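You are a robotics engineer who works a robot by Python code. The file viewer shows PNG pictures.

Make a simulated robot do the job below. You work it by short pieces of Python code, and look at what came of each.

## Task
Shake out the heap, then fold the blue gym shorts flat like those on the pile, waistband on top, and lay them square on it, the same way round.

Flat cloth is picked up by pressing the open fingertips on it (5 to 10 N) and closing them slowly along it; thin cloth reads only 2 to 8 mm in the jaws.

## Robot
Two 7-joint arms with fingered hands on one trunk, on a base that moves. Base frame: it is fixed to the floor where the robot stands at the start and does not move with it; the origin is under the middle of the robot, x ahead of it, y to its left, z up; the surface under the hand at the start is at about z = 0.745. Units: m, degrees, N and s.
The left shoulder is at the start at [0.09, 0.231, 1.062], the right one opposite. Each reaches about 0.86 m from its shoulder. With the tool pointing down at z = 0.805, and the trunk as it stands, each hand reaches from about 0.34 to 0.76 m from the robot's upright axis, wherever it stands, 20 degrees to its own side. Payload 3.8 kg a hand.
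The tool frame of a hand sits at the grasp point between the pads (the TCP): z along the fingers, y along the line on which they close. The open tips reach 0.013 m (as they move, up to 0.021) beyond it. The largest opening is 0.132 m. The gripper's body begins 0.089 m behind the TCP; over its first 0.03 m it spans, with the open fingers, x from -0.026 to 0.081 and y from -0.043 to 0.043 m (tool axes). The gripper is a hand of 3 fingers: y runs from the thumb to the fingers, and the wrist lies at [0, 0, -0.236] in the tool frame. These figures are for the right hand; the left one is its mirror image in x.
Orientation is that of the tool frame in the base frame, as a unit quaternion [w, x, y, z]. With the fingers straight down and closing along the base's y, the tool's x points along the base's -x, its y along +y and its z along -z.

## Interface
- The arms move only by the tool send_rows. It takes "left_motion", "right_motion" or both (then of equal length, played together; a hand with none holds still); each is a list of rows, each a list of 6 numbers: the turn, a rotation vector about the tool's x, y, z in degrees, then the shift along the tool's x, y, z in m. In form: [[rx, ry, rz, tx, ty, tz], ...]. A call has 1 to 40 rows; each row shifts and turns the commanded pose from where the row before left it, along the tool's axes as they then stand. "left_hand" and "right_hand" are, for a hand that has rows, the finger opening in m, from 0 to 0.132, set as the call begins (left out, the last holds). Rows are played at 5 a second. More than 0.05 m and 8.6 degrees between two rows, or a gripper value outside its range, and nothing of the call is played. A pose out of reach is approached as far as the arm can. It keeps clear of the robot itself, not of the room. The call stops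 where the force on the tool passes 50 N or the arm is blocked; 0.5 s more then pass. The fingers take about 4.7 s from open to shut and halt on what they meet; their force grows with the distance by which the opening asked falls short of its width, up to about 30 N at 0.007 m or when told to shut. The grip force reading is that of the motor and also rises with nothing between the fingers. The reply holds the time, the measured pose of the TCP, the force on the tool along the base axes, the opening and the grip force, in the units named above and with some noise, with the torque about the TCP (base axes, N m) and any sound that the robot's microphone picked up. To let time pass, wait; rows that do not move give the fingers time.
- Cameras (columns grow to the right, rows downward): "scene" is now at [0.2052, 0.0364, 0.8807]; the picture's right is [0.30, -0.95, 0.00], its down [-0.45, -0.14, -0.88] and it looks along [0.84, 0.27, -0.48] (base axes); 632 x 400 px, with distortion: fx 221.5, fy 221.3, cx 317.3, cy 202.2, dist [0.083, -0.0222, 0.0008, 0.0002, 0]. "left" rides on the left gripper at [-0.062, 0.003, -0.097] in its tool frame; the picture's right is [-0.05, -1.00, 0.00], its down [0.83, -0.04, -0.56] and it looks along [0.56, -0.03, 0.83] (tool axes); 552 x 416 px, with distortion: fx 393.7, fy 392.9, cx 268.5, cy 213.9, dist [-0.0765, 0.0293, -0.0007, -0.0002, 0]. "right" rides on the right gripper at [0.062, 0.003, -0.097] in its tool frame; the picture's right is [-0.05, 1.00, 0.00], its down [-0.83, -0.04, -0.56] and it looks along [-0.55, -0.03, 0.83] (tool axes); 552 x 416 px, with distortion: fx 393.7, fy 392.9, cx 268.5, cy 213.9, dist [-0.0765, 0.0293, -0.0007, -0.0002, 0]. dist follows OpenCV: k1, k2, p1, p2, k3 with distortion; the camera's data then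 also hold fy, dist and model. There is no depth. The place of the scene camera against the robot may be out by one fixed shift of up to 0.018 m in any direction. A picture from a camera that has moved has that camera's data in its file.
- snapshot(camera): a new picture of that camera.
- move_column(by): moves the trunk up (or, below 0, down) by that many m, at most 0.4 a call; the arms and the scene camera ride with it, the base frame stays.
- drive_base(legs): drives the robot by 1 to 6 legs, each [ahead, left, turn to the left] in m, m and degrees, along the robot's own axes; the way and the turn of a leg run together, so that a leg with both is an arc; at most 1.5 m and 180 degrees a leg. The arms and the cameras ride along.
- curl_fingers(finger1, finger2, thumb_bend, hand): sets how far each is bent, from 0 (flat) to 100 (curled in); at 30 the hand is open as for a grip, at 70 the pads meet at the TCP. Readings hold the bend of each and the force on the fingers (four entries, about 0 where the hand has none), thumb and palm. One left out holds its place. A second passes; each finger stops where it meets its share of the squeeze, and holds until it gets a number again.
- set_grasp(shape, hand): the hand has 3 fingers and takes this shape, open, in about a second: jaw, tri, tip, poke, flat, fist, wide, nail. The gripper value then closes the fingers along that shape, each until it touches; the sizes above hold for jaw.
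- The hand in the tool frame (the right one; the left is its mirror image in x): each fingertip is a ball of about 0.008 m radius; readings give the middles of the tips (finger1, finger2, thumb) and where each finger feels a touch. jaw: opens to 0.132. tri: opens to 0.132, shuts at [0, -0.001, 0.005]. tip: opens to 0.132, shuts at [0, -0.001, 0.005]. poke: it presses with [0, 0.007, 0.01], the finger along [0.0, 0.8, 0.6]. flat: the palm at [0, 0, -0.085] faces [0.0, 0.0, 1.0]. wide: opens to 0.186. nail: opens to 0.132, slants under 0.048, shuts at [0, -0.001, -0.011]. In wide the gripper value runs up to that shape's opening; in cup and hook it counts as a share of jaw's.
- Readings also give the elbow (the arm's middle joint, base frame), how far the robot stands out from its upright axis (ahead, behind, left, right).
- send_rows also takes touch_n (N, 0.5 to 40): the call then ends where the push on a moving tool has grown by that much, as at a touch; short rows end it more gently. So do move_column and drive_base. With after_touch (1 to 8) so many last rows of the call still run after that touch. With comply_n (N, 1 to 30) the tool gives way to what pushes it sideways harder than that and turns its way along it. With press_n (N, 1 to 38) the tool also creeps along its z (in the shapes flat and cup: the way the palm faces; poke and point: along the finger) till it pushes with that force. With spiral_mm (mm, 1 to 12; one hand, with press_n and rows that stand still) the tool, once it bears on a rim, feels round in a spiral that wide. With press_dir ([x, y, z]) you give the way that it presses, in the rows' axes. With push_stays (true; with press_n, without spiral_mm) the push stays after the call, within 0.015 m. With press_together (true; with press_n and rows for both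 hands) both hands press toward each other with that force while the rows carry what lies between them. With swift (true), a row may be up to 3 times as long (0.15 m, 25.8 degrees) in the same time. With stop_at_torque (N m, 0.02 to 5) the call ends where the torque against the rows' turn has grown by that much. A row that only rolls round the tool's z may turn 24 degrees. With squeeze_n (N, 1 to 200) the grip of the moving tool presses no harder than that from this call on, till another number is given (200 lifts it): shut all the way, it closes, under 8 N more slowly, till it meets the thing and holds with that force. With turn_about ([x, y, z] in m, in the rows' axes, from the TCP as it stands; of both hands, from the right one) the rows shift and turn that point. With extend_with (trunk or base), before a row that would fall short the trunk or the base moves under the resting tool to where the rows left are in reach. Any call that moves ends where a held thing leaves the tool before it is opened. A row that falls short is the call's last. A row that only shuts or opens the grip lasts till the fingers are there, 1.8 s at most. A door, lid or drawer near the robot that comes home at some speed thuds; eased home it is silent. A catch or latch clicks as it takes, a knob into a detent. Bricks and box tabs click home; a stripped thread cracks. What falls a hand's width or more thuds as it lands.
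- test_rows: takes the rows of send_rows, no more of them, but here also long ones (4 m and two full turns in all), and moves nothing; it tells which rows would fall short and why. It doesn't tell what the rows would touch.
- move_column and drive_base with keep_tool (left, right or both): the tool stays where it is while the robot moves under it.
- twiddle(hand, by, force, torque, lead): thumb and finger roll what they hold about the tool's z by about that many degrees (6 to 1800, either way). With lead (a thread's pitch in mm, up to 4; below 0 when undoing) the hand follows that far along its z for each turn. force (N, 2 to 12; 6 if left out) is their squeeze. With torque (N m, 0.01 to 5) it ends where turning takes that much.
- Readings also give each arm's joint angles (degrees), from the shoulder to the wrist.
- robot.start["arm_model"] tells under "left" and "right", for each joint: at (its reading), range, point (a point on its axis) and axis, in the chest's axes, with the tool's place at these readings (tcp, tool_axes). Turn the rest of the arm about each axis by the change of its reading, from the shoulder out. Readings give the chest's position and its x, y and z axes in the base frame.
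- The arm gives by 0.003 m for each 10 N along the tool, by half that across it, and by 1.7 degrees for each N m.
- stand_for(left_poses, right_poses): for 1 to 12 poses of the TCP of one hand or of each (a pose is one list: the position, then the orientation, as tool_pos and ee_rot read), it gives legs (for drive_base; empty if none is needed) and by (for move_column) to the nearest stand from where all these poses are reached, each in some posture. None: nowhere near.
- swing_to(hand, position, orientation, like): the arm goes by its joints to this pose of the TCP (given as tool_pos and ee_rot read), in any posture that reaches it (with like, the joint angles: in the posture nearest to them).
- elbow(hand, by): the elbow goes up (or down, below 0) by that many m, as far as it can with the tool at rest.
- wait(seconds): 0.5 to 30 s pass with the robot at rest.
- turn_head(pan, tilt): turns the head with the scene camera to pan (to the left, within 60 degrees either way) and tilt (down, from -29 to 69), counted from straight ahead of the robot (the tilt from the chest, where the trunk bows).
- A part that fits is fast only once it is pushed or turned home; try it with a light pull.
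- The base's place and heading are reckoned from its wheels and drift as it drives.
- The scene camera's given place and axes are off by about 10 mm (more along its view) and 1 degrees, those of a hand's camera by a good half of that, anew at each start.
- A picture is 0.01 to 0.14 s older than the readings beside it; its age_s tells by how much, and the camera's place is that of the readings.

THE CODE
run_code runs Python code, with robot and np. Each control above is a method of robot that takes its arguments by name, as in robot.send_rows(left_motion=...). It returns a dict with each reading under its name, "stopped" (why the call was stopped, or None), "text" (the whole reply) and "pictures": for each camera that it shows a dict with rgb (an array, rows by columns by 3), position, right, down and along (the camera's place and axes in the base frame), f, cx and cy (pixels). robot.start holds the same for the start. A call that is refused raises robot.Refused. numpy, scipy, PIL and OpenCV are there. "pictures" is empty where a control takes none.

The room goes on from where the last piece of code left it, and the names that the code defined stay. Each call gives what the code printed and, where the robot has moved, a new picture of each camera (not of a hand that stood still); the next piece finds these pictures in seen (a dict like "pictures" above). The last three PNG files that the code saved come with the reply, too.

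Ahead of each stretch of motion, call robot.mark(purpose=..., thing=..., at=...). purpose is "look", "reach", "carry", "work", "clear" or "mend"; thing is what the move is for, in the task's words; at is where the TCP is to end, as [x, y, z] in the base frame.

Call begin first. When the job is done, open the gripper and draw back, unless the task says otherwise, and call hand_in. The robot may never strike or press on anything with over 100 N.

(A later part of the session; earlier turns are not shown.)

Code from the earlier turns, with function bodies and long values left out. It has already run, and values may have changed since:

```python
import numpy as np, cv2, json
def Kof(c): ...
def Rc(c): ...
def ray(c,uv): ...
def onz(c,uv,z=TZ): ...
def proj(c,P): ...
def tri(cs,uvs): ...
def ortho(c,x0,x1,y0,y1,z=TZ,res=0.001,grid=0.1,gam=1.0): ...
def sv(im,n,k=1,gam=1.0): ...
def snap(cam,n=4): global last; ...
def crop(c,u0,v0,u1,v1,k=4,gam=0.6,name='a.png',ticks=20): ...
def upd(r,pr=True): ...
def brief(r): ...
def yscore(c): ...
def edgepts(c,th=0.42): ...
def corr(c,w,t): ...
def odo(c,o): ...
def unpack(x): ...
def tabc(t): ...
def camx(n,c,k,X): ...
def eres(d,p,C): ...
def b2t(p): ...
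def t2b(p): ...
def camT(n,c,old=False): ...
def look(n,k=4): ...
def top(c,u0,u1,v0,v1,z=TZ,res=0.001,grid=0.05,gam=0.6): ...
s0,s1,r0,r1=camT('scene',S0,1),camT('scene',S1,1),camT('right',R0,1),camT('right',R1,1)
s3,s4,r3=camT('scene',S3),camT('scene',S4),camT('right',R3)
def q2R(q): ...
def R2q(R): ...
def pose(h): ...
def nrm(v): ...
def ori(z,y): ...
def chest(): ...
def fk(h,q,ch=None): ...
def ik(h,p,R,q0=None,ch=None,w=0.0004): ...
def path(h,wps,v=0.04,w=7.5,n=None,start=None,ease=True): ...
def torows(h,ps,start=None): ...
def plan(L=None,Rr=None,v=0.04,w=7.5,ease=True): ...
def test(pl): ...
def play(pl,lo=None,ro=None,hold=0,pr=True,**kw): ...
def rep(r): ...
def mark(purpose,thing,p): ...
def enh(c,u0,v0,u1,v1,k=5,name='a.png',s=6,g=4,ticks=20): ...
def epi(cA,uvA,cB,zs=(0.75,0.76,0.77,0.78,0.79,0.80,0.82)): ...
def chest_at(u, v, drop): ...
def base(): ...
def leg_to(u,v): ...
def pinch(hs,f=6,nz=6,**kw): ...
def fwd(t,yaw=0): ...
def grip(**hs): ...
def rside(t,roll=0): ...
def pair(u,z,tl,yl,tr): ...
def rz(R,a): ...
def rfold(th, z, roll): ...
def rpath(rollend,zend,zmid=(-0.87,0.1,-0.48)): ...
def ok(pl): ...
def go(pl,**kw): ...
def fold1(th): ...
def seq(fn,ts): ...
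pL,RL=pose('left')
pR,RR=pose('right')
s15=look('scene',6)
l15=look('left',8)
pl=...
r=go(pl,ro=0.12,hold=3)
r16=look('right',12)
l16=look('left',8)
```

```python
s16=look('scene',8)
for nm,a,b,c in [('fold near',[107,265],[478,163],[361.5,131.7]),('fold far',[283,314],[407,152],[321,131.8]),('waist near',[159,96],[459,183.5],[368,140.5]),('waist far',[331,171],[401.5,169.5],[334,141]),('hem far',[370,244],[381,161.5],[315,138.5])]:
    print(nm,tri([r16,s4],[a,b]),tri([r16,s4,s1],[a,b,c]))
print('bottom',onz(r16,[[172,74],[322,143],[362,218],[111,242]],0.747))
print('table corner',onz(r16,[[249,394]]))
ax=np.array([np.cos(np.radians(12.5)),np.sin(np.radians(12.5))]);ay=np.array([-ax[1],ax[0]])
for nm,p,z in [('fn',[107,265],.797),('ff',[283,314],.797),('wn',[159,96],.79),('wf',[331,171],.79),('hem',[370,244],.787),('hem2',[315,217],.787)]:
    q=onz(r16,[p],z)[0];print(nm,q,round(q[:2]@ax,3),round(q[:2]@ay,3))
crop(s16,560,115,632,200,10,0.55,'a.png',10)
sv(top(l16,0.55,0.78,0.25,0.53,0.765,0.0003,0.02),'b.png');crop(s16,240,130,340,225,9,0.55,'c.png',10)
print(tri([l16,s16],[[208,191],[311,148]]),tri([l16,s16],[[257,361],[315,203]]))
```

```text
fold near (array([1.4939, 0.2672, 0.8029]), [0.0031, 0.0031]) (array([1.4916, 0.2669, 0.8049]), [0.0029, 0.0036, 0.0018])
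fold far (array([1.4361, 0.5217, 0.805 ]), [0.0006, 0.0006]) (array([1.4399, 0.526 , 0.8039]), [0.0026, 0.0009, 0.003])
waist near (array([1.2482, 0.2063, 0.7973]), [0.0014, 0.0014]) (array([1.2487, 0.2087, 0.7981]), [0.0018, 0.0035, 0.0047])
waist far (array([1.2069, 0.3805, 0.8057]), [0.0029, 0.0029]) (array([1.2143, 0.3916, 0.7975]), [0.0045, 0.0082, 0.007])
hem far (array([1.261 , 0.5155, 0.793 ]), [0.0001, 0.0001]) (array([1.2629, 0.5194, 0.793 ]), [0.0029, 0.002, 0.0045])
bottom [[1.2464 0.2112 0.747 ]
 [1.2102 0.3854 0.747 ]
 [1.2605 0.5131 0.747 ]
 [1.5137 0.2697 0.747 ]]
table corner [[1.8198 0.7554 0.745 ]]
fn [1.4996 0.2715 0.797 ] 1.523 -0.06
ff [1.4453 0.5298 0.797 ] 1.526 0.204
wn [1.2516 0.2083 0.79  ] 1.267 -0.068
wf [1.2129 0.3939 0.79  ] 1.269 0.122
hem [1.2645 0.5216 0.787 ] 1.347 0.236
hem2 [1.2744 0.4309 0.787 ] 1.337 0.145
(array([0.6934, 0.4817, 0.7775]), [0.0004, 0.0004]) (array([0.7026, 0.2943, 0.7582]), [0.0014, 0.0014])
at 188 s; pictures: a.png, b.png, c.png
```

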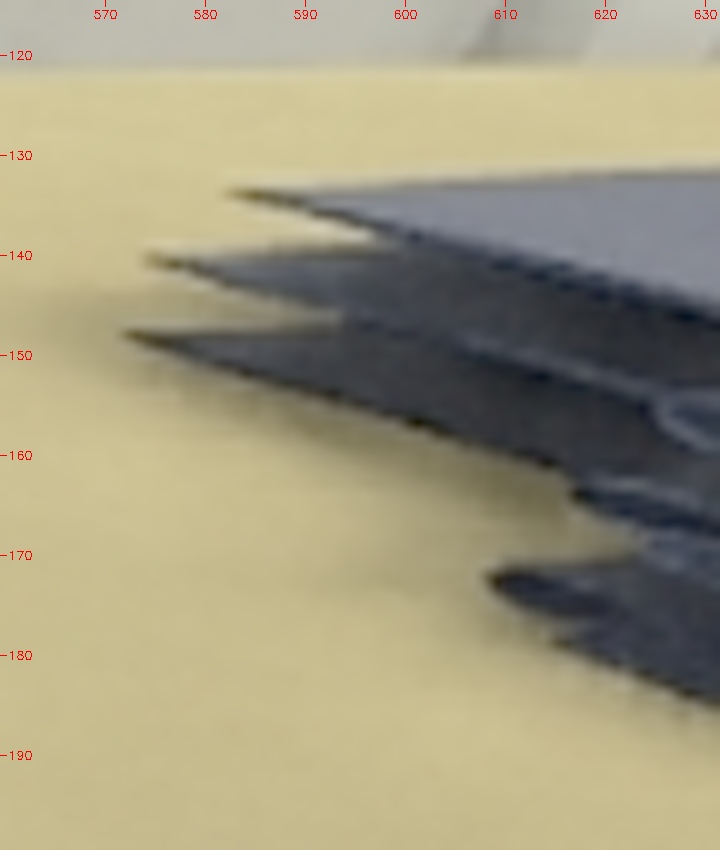

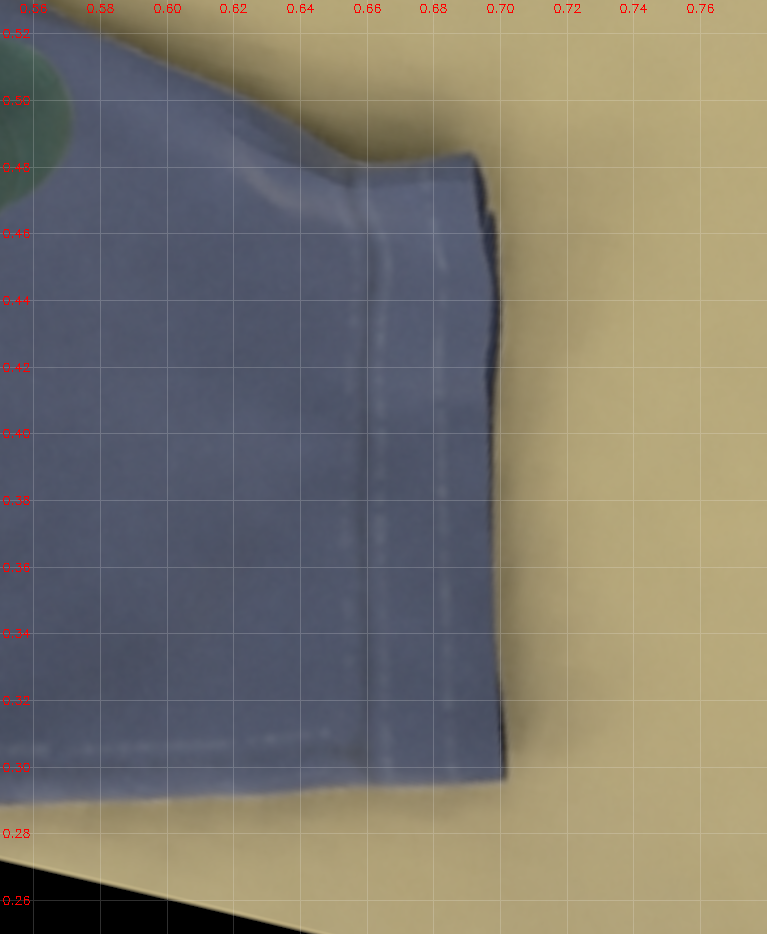

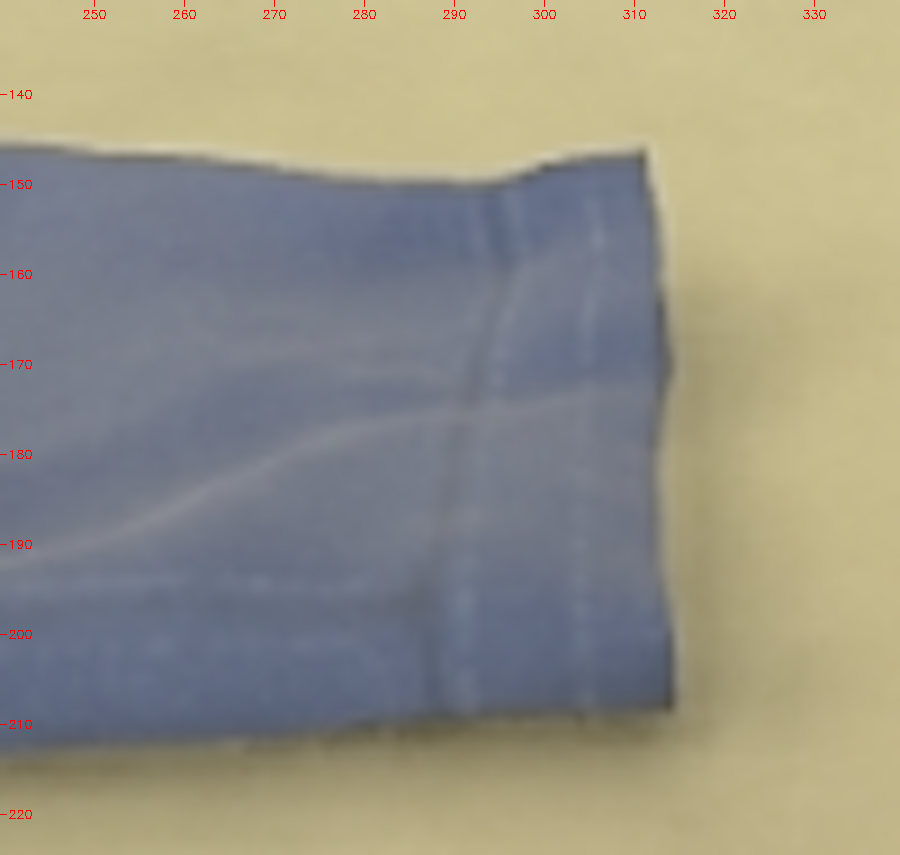

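```python
def tool(au,av,y=(-1,0,0)):
    return ori([np.tan(np.radians(au)),np.tan(np.radians(av)),-1],y)
Rg=tool(-10,10)
vg=0.393
def fold2(th,u0=0.684,u1=0.187):
    a=np.radians(th);f=th/180
    return np.array([(u0+u1)/2+(u0-u1)/2*np.cos(a),vg,0.765+0.012*f+0.195*np.sin(a)]),tool(-10+35*f,10+10*f)
pre=plan(L=[([0.70,0.40,0.87],Rg),([0.686,vg,0.785],Rg)],v=0.04)
print(ok({'left':pre['left']+[fold2(t) for t in np.linspace(0,180,22)]}))
mark('reach','waistband of the blue gym shorts',[0.684,vg,0.762])
r=go(pre,lo=0.042,hold=1)
l17=look('left',4);crop(l17,60,0,500,416,2.5,0.5,'a.png')
```

```text
True
t 190.8 stopped None ["left joints allow a turn about the tool's z of: [150.0, -220.0]"]
  left [0.686  0.3927 0.7844] z [-0.17  0.17 -0.97] y [-0.98 -0.03  0.17] F [0.  0.1 0. ] open 0.0418 gf 0.1 J [92.3, 22.1, -60.8, 68.4, -125.1, 96.3, -28.8]
  right [1.1304 0.2206 1.0405] z [ 0.12  0.12 -0.99] y [-0.68  0.74  0.01] F [ 0.2 -0.  -0.5] open 0.1213 gf 0.0 J [154.6, 109.2, -114.7, 115.7, -79.2, 96.2, 171.2]
at 191 s; pictures: scene, left, a.png
```

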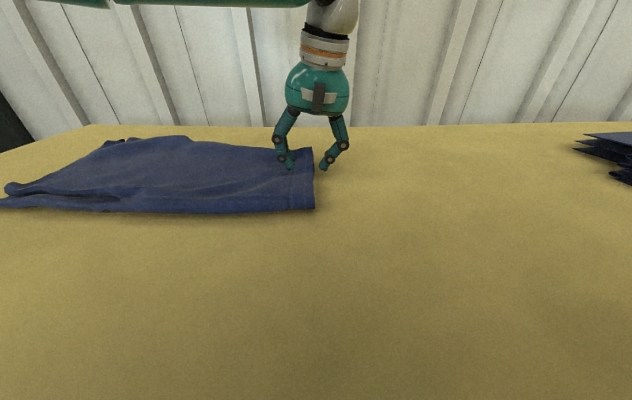

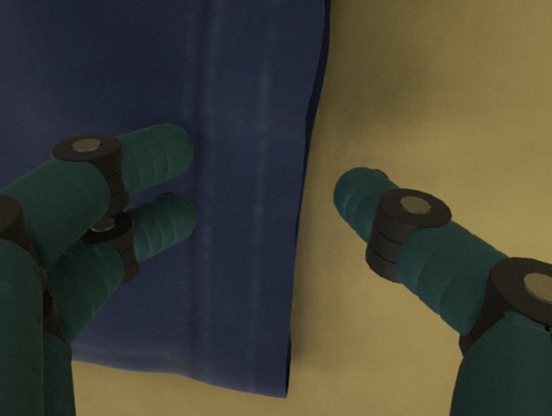

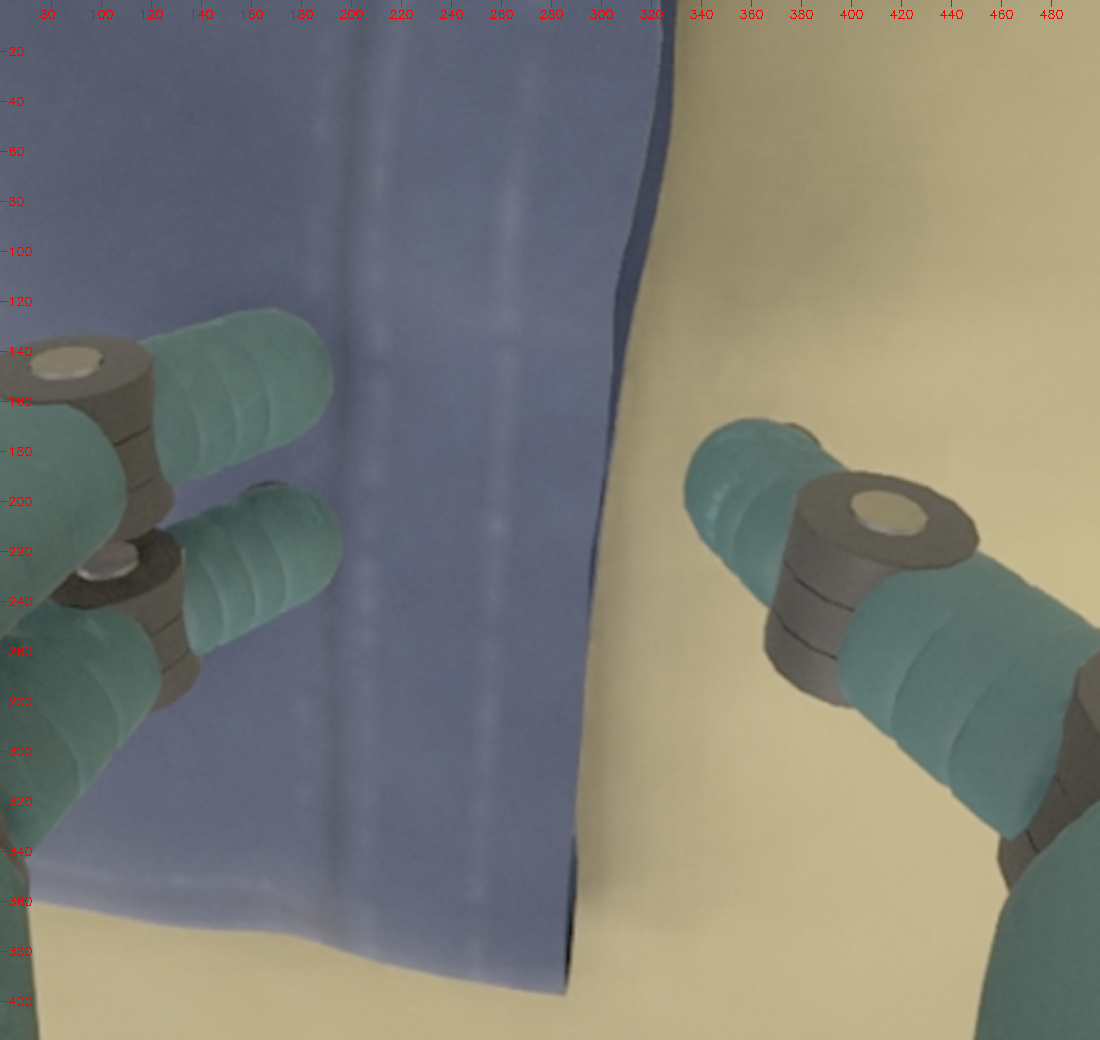

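```python
r=go({'left':[(np.array([0.685,vg,0.773]),Rg),(np.array([0.685,vg,0.766]),Rg)]},pr=False)
pinch(['left'],f=7,nz=7,press_dir=[float(a) for a in Rg.T@[0,0,-1.]])
l17=look('left',4);crop(l17,60,0,500,416,2.5,0.5,'a.png');s17=look('scene',4);crop(s17,240,110,370,225,8,0.55,'b.png',10)
```

```text
t 193.2 stopped None ['left_mean force: [0.27, -1.62, 6.11]', 'left_touch: [-, -, [0.0053, -0.0319, 0.014]]', 'right_mean force: [0.16, 0.02, -0.5]', "left joints allow a turn about the tool's z of: [150.0, -220.0]"]
  left [0.6859 0.3937 0.7655] z [-0.17  0.17 -0.97] y [-0.99 -0.03  0.16] F [-0.7 -0.8  6.2] open 0.0415 gf 0.1 J [91.1, 21.5, -61.7, 66.7, -125.9, 93.7, -29.5]
  right [1.1305 0.2199 1.0403] z [ 0.12  0.12 -0.99] y [-0.68  0.74  0.01] F [ 0.3 -0.  -0.6] open 0.1213 gf 0.1 J [154.6, 109.2, -114.7, 115.7, -79.2, 96.2, 171.2]
t 196.0 stopped None ['left_mean force: [-1.31, -0.02, 5.91]', 'right_mean force: [0.14, 0.01, -0.52]', "left joints allow a turn about the tool's z of: [150.0, -220.0]"]
  left [0.684  0.3948 0.7635] z [-0.17  0.17 -0.97] y [-0.98 -0.03  0.17] F [-1.1 -0.3  7.2] open 0.004 gf 30.1 J [91.1, 21.3, -62.0, 66.2, -126.2, 93.7, -29.5]
  right [1.1305 0.2199 1.0406] z [ 0.12  0.12 -0.99] y [-0.68  0.74  0.01] F [ 0.2 -0.  -0.6] open 0.1213 gf 0.1 J [154.6, 109.2, -114.7, 115.7, -79.2, 96.2, 171.2]
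left [[-0.0129, 0.006, 0.0054], [0.0123, 0.0105, 0.0035], [0.0002, -0.0065, 0.0034]] [0.0, 0.0, 0.0, 0.0, 0.0, 0.0]
at 196 s; pictures: scene, left, a.png, b.png
```

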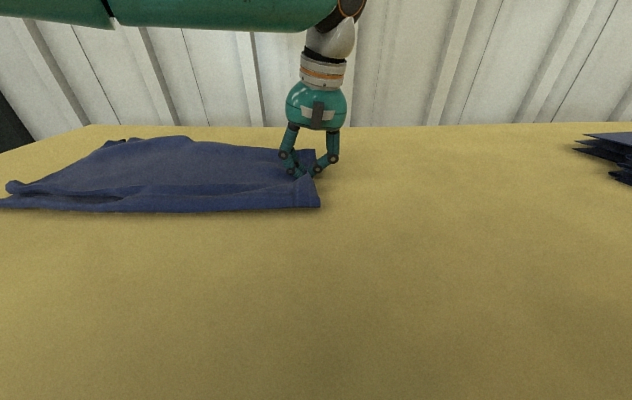

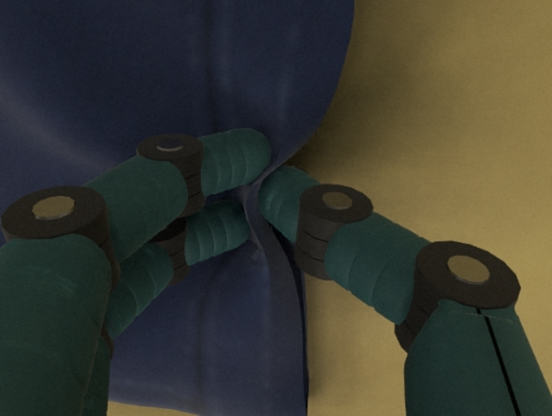

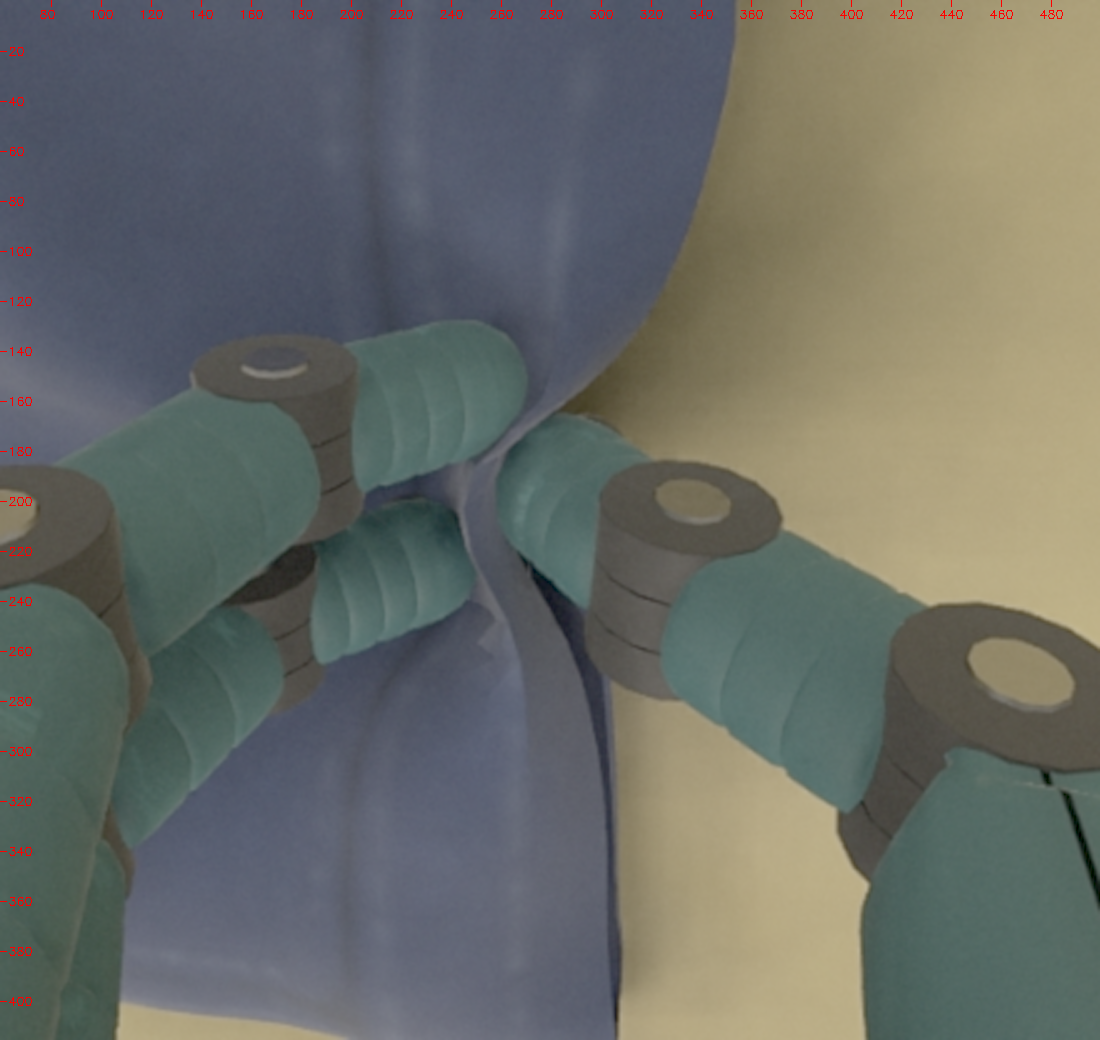

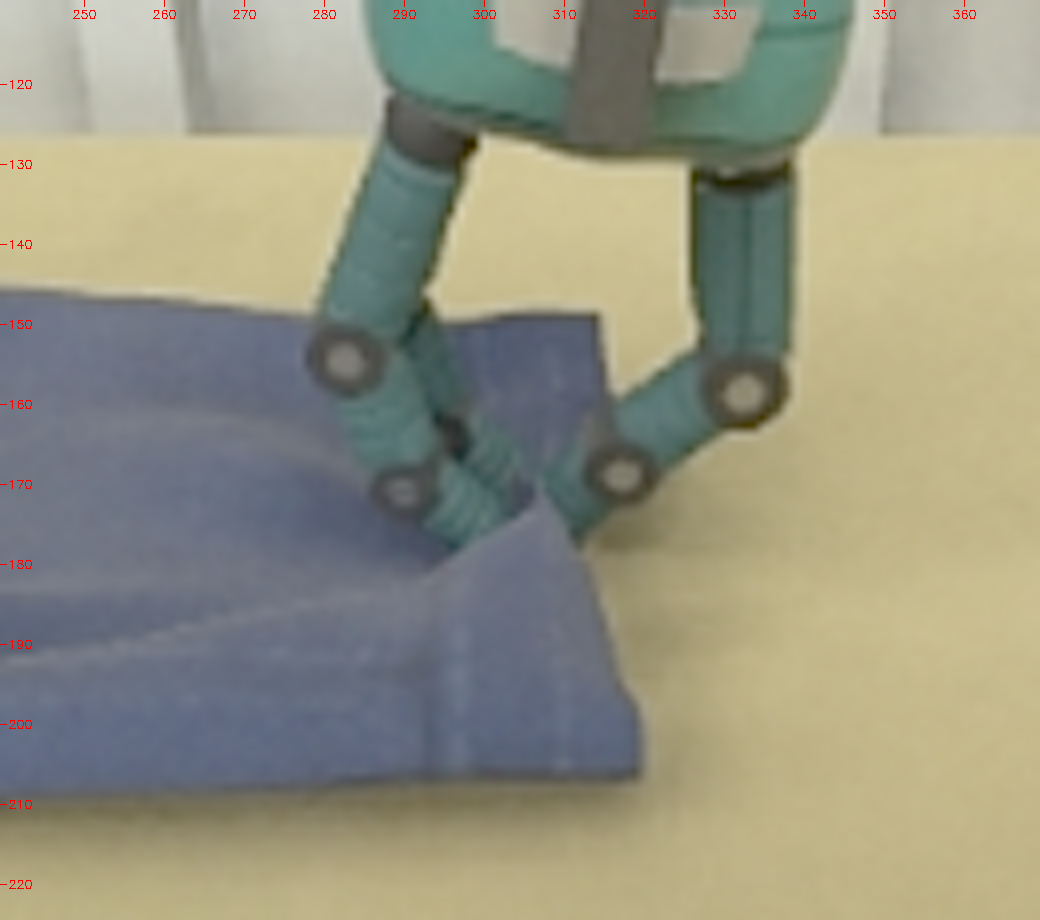

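```python
mark('work','fold the waistband over on to the legs',fold2(180)[0])
r=go({'left':[fold2(t) for t in(2,6,12,19,25,29)]},hold=1)
l17=look('left',4);crop(l17,60,0,500,416,2.5,0.5,'a.png');s17=look('scene',4);crop(s17,150,60,370,225,6,0.5,'b.png',10)
```

```text
t 197.9 stopped None ["left joints allow a turn about the tool's z of: [150.0, -210.0]"]
  left [0.652  0.3929 0.8584] z [-0.07  0.19 -0.98] y [-1.   -0.02  0.07] F [-0.2  0.1 -0.8] open 0.0034 gf 29.8 J [93.4, 33.1, -54.7, 81.7, -118.5, 99.6, -28.3]
  right [1.1305 0.2207 1.0402] z [ 0.12  0.12 -0.99] y [-0.68  0.74  0.01] F [ 0.3 -0.  -0.4] open 0.1213 gf 0.1 J [154.6, 109.2, -114.7, 115.7, -79.2, 96.2, 171.2]
at 198 s; pictures: scene, left, a.png, b.png
```

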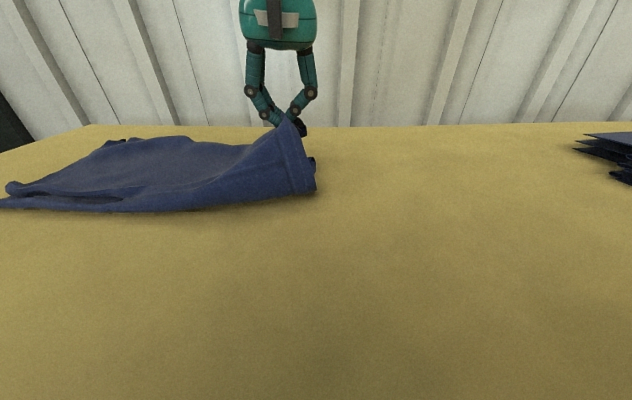

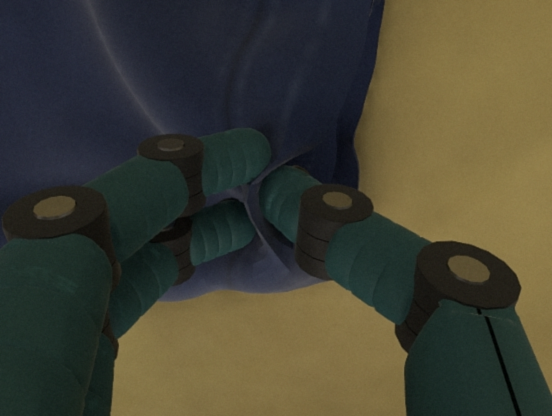

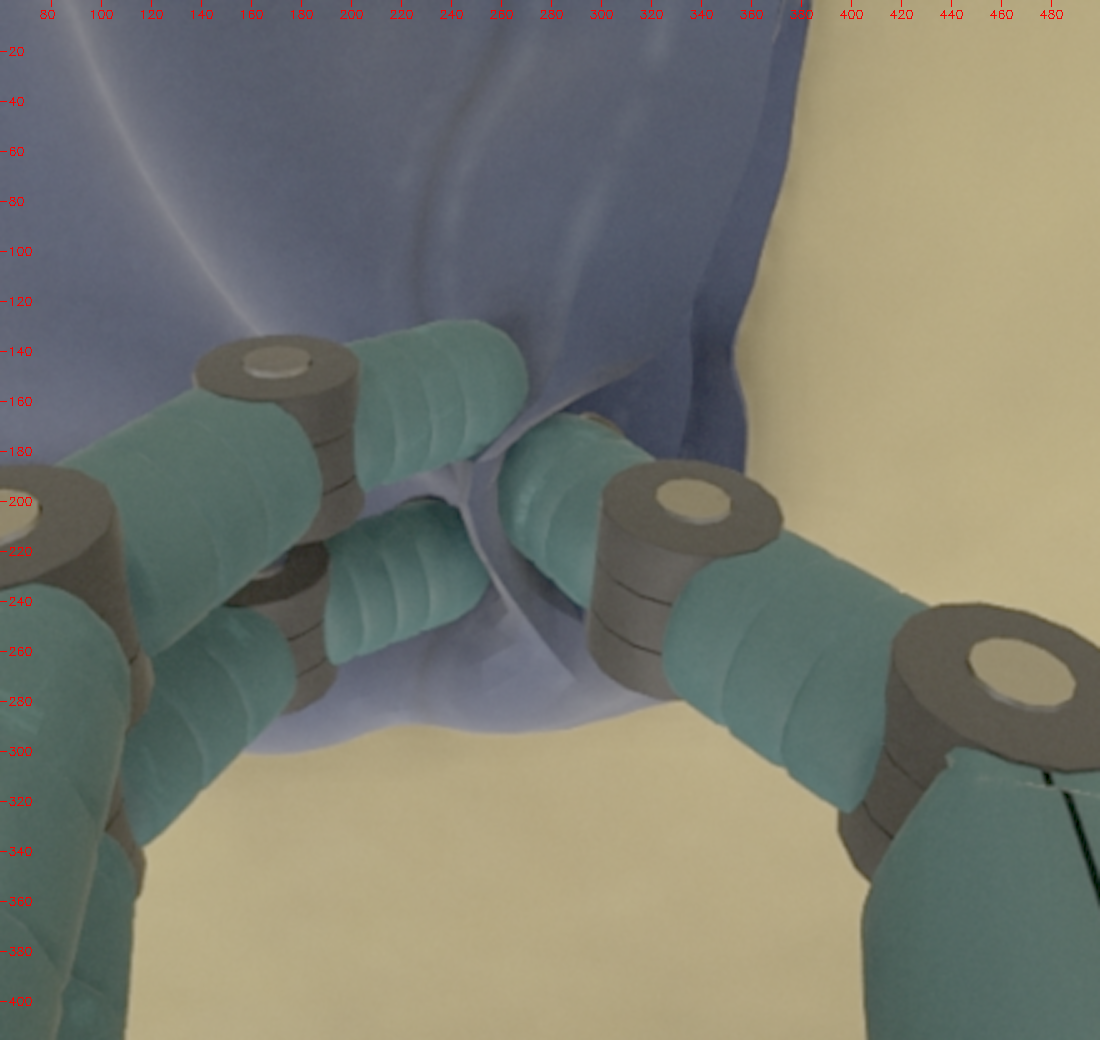

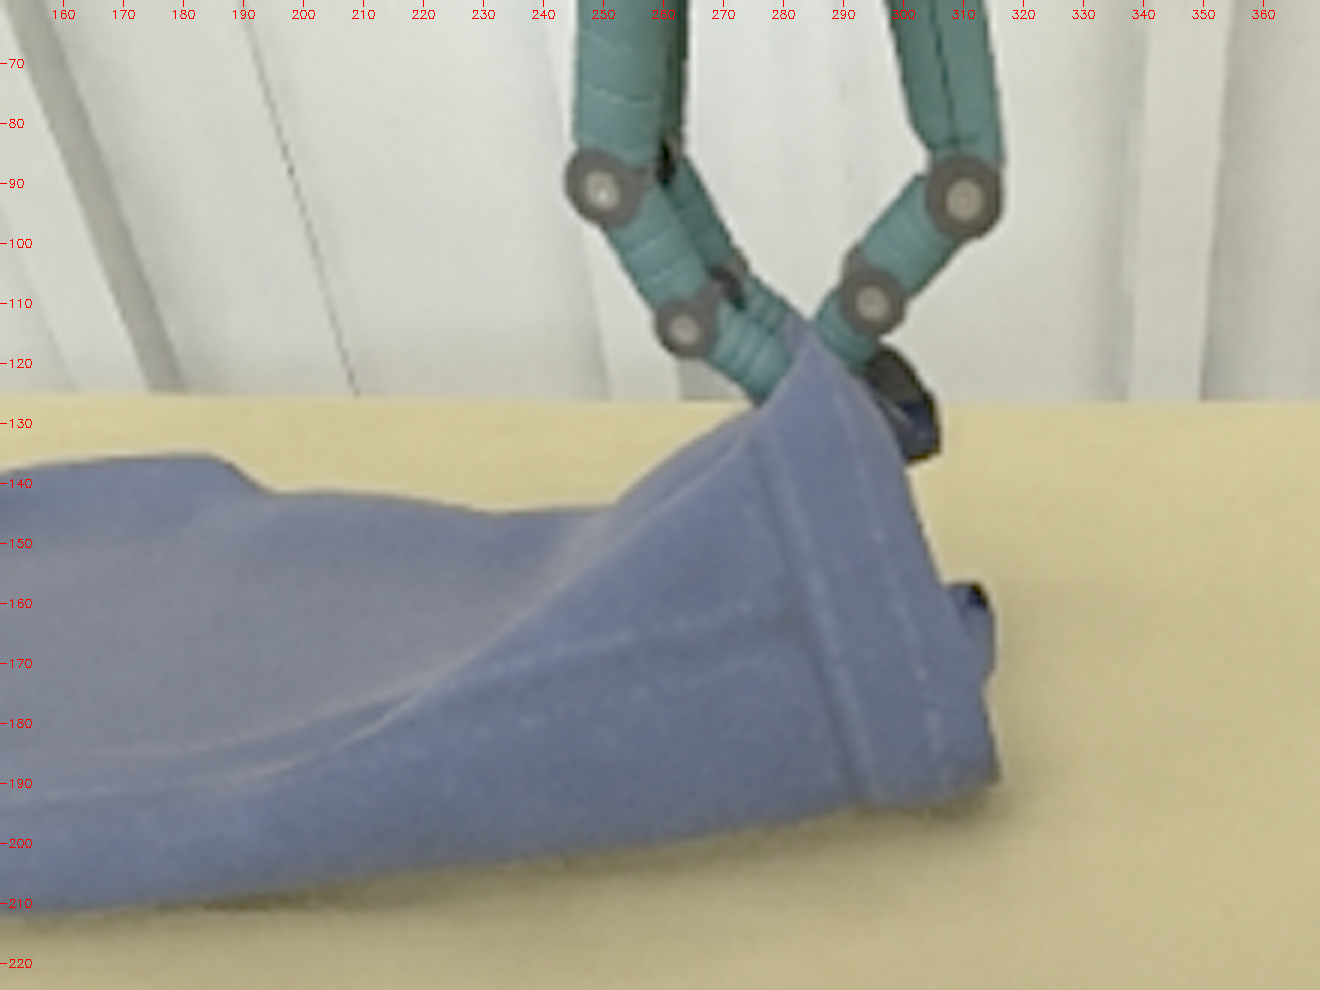

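```python
mark('mend','waistband of the blue gym shorts',[0.68,vg,0.77])
r=go({'left':[fold2(t,u0=0.678) for t in(26,20,13,7,3,1.5)]},pr=False)
r=grip(left=0.045)
Rg=tool(0,3)
r=go(plan(L=[([0.672,vg,0.80],Rg)],v=0.015,w=5),lo=0.062,hold=2)
l17=look('left',4);crop(l17,30,0,530,416,2.3,0.5,'a.png');s17=look('scene',4);crop(s17,150,100,370,225,6,0.5,'b.png',10)
sv(top(l17,0.58,0.76,0.27,0.46,0.757,0.00025,0.02),'c.png')
```

```text
t 201.1 stopped None ['left_mean force: [-0.08, 0.09, 0.39]', 'right_mean force: [0.21, 0.01, -0.38]', "left joints allow a turn about the tool's z of: [150.0, -220.0]"]
  left [0.6788 0.393  0.77  ] z [-0.17  0.18 -0.97] y [-0.99 -0.02  0.16] F [-0.1  0.2  0. ] open 0.0459 gf 0.1 J [90.8, 23.1, -61.6, 69.3, -125.8, 94.4, -28.8]
  right [1.1305 0.2207 1.0401] z [ 0.12  0.12 -0.99] y [-0.68  0.74  0.01] F [ 0.2 -0.  -0.4] open 0.1213 gf 0.0 J [154.6, 109.2, -114.7, 115.7, -79.2, 96.2, 171.2]
t 202.6 stopped None ['left_mean force: [-0.13, 0.05, 0.17]', 'right_mean force: [0.23, 0.01, -0.38]', "left joints allow a turn about the tool's z of: [140.0, -230.0]"]
  left [0.6712 0.3929 0.8002] z [ 0.    0.05 -1.  ] y [-1. -0. -0.] F [-0.2  0.   0.1] open 0.0611 gf 0.0 J [90.6, 27.4, -54.1, 68.6, -115.4, 94.6, -35.8]
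  right [1.1305 0.2207 1.0401] z [ 0.12  0.12 -0.99] y [-0.68  0.74  0.01] F [ 0.2 -0.  -0.4] open 0.1213 gf 0.1 J [154.6, 109.2, -114.7, 115.7, -79.2, 96.2, 171.2]
at 203 s; pictures: scene, left, a.png, b.png, c.png
```

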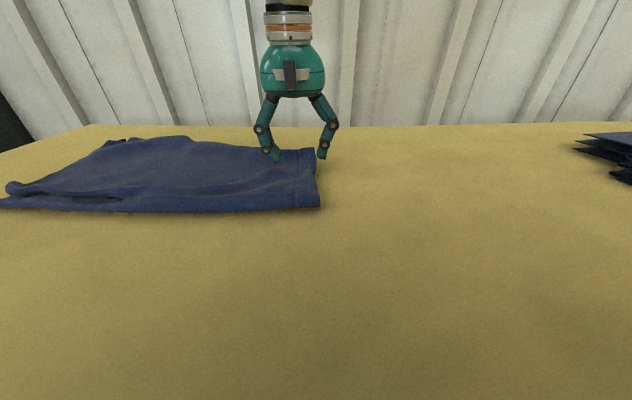

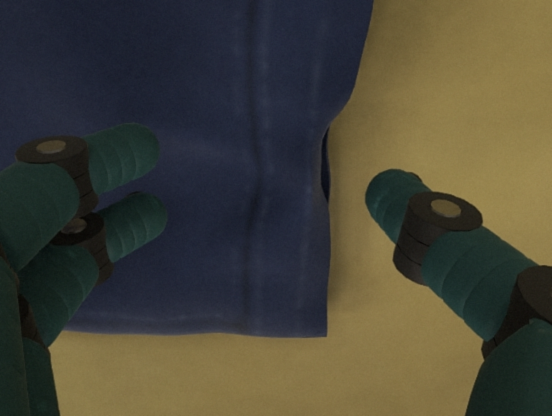

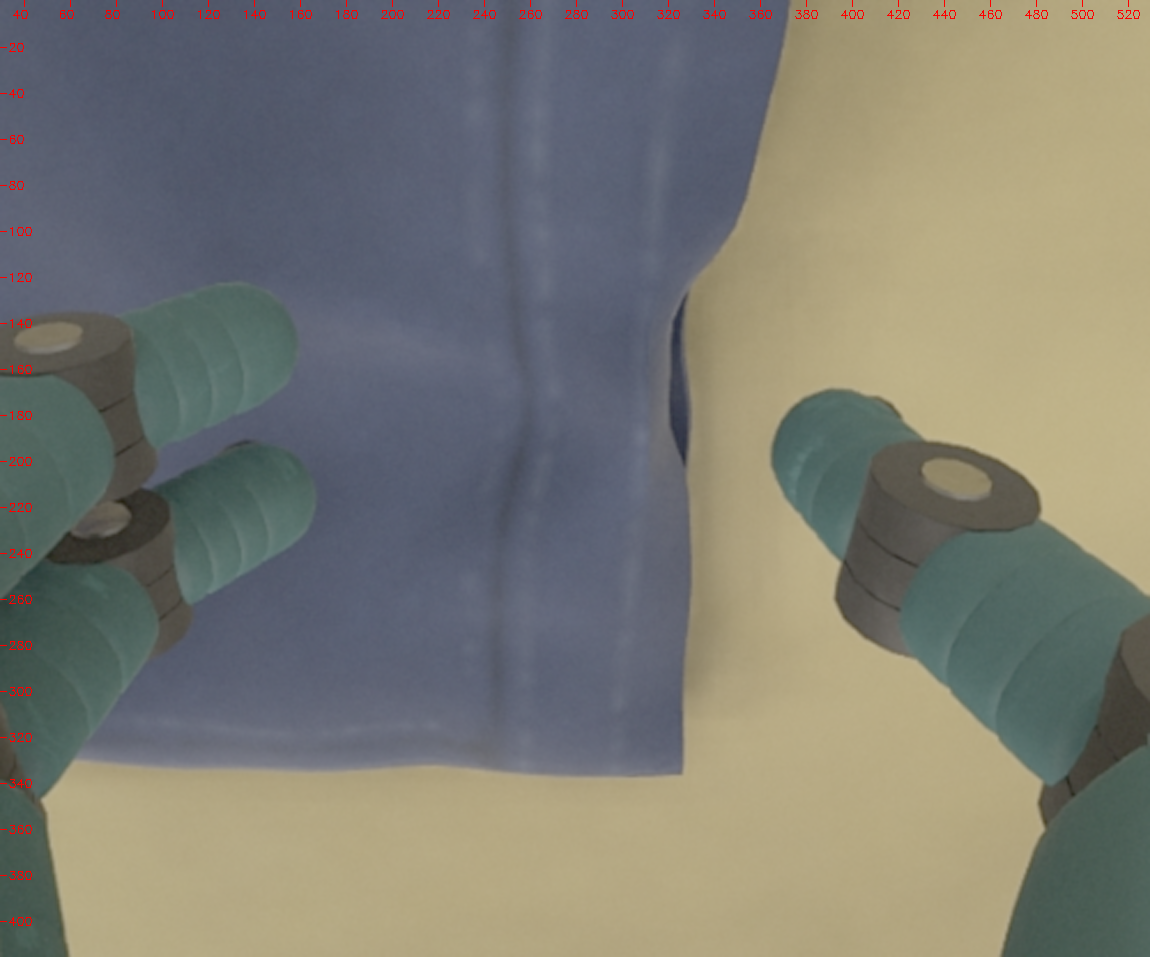

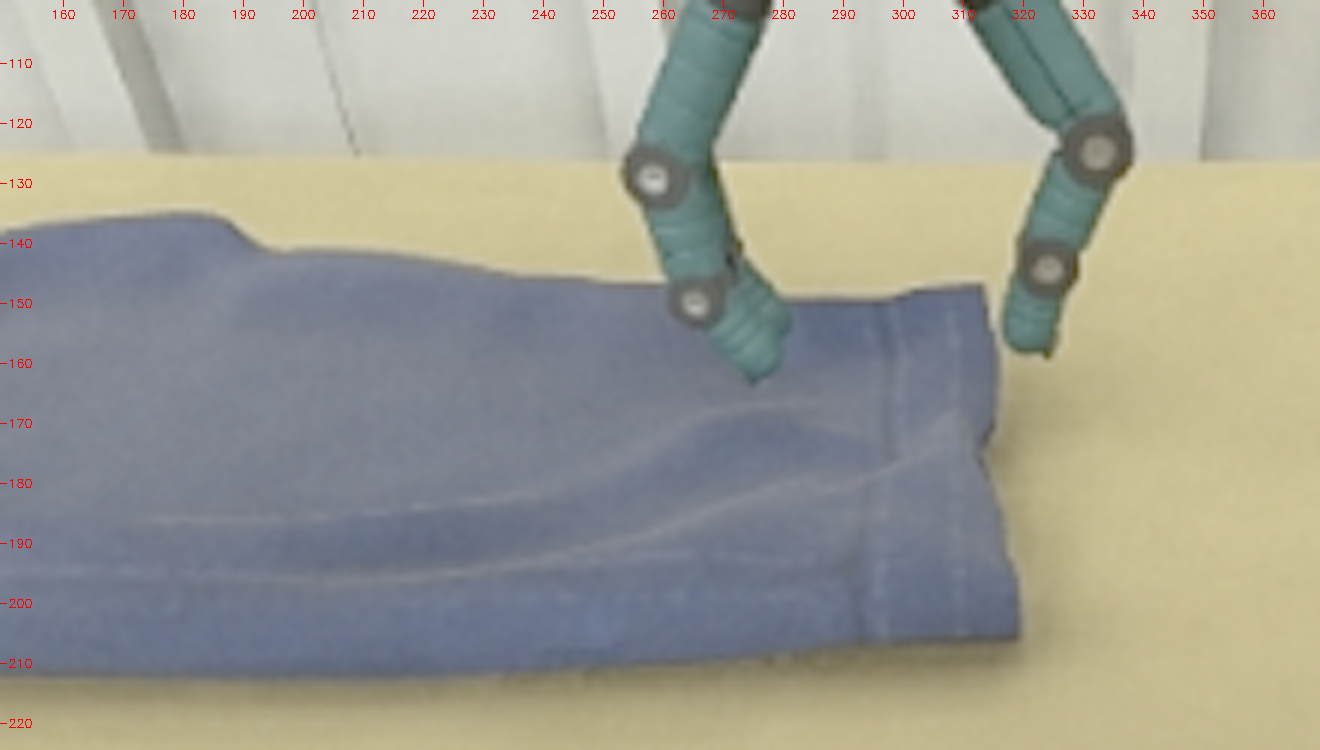

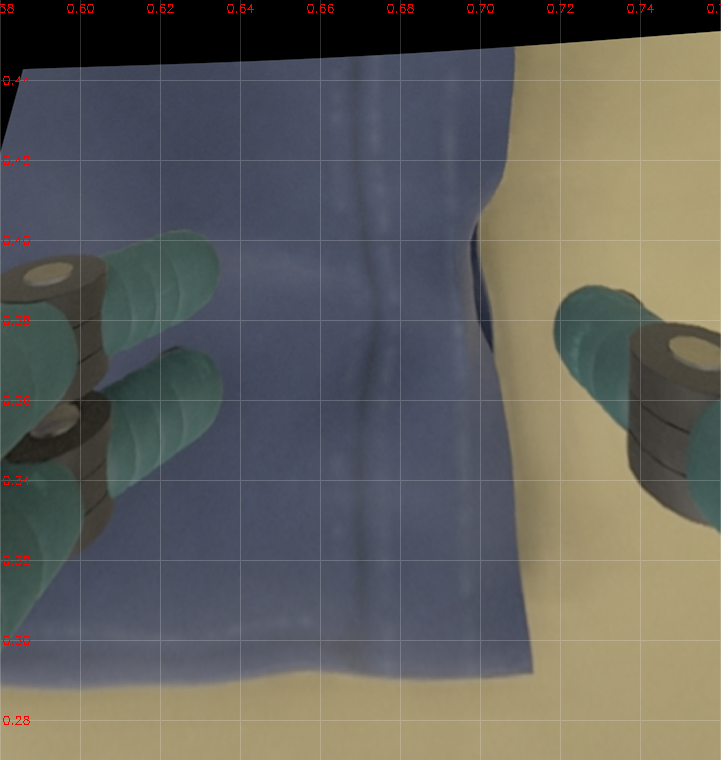

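```python
vg=0.40
mark('reach','waistband of the blue gym shorts',[0.652,vg,0.764])
r=go(plan(L=[([0.654,vg,0.79],Rg),([0.652,vg,0.768],Rg)],v=0.015,ease=False),pr=False)
pinch(['left'],f=9,nz=7)
l17=look('left',4);crop(l17,30,0,530,416,2.3,0.5,'a.png');s17=look('scene',4);crop(s17,150,100,370,225,6,0.5,'b.png',10)
```

```text
t 205.1 stopped None ['left_mean force: [0.02, -0.68, 6.39]', 'right_mean force: [0.24, 0.01, -0.36]', "left joints allow a turn about the tool's z of: [130.0, -230.0]"]
  left [0.6528 0.4003 0.7636] z [-0.01  0.05 -1.  ] y [-1.   -0.    0.01] F [ 0.2 -1.   8.8] open 0.0622 gf 0.0 J [88.2, 27.5, -55.9, 65.2, -116.8, 90.6, -39.0]
  right [1.1307 0.2201 1.0401] z [ 0.12  0.12 -0.99] y [-0.68  0.74  0.01] F [ 0.1 -0.1 -0.3] open 0.1213 gf 0.0 J [154.6, 109.2, -114.7, 115.7, -79.2, 96.2, 171.2]
t 208.9 stopped None ['left_mean force: [-2.44, 0.1, 8.0]', 'right_mean force: [0.15, 0.01, -0.39]', "left joints allow a turn about the tool's z of: [130.0, -230.0]"]
  left [0.6512 0.4015 0.7633] z [-0.01  0.05 -1.  ] y [-1.   -0.    0.01] F [-2.6  0.5  9.1] open 0.0158 gf 29.9 J [88.2, 27.7, -56.0, 65.1, -116.9, 90.4, -39.1]
  right [1.1304 0.2202 1.0406] z [ 0.12  0.12 -0.99] y [-0.68  0.74  0.01] F [ 0.1 -0.  -0.4] open 0.1213 gf 0.0 J [154.6, 109.2, -114.7, 115.7, -79.2, 96.2, 171.2]
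left [[-0.0122, 0.0225, 0.0038], [0.0121, 0.0252, 0.003], [-0.0001, 0.0021, -0.0007]] [0.1, 0.0, 0.1, 0.0, 0.0, 0.1]
at 209 s; pictures: scene, left, a.png, b.png
```

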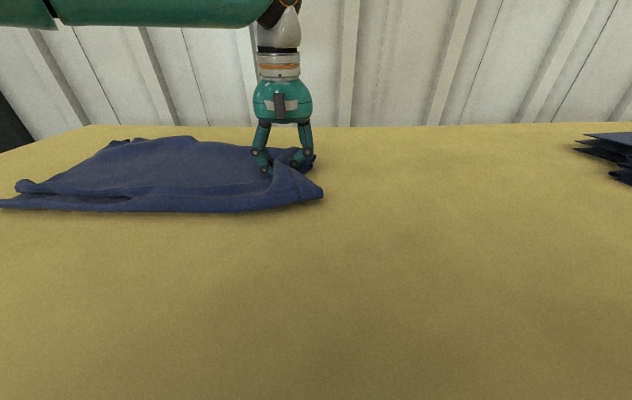

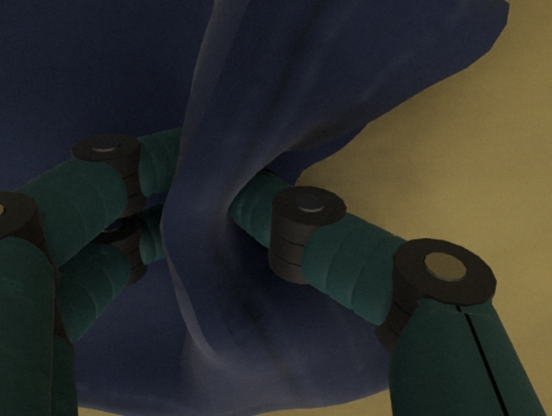

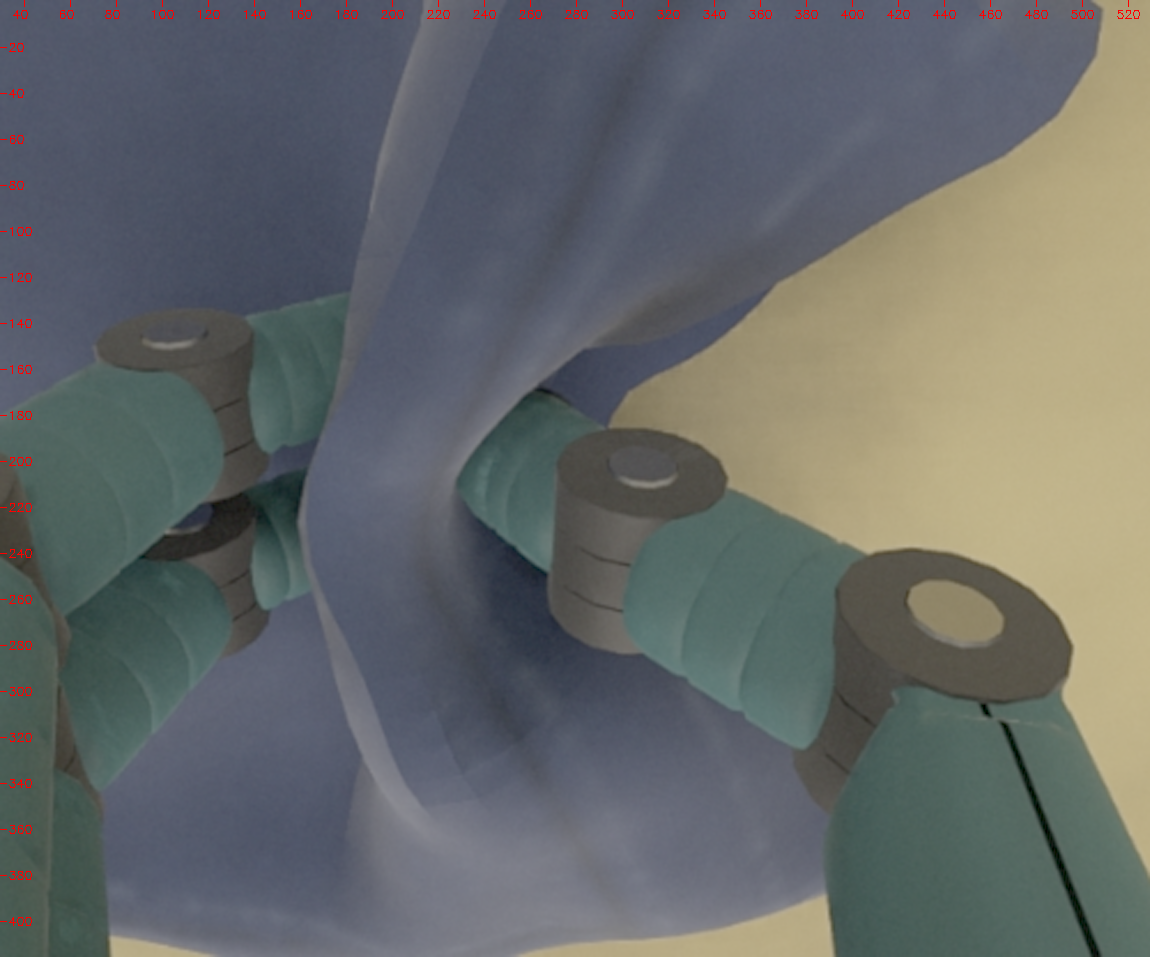

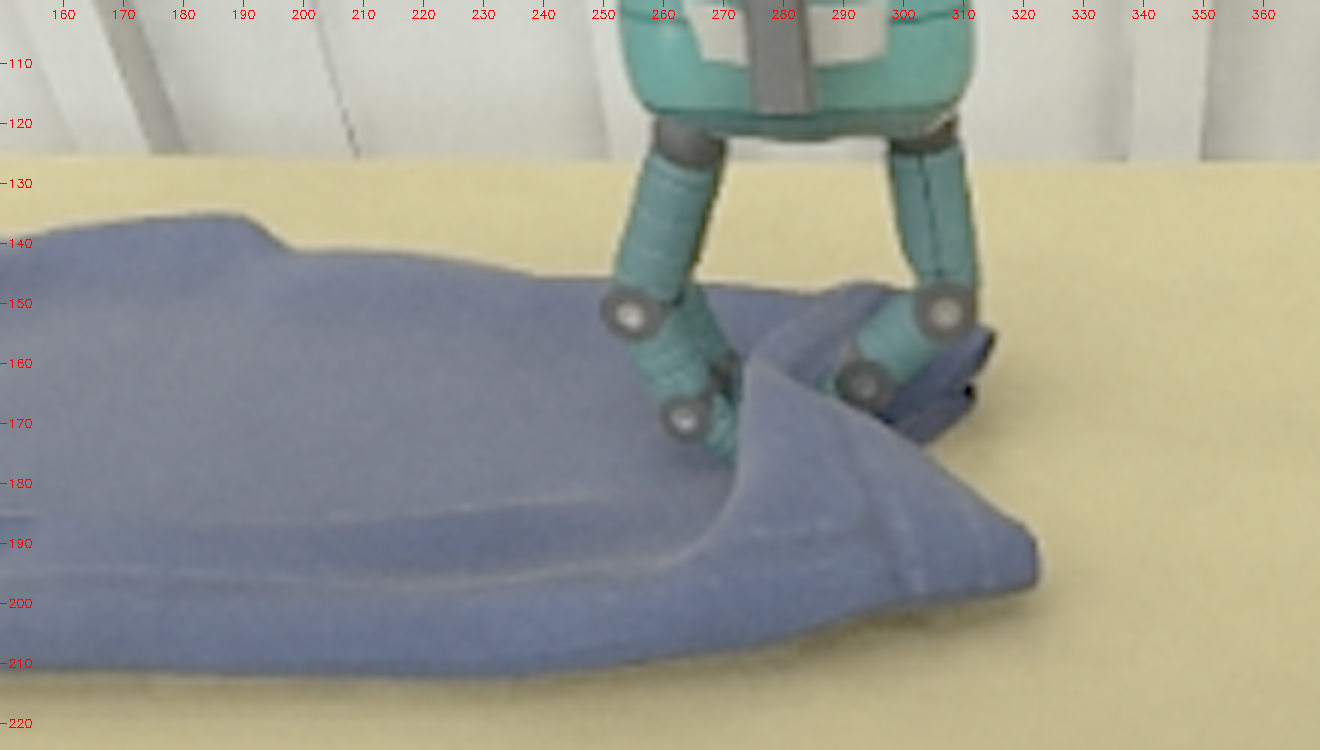

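```python
def fold2(th,u0=0.651,u1=0.29):
    a=np.radians(th);f=th/180
    return np.array([(u0+u1)/2+(u0-u1)/2*np.cos(a),0.40,0.765+0.03*f+0.16*np.sin(a)]),tool(35*f,3+9*f)
print(ok({'left':[fold2(t) for t in np.linspace(0,180,22)]}))
mark('work','fold the waistband over on to the legs',fold2(180)[0])
r=go({'left':[fold2(t) for t in(3,9,17,26,35,44,51,55)]},hold=1)
r=upd(robot.turn_head(pan=30,tilt=28),False)
l17=look('left',4);crop(l17,30,0,530,416,2.3,0.5,'a.png');s17=look('scene',4);crop(s17,170,40,520,260,4,0.5,'b.png',20)
```

```text
True
t 211.1 stopped None ["left joints allow a turn about the tool's z of: [130.0, -220.0]"]
  left [0.5743 0.4    0.9004] z [ 0.19  0.09 -0.98] y [-0.98  0.02 -0.19] F [-0.1  0.3 -1.1] open 0.0126 gf 30.5 J [88.1, 47.3, -42.8, 82.9, -102.7, 96.0, -42.2]
  right [1.1306 0.2208 1.0402] z [ 0.12  0.12 -0.99] y [-0.68  0.74  0.01] F [-0.  -0.1 -0.5] open 0.1213 gf 0.0 J [154.6, 109.2, -114.7, 115.7, -79.2, 96.2, 171.2]
at 213 s; pictures: scene, left, a.png, b.png
```

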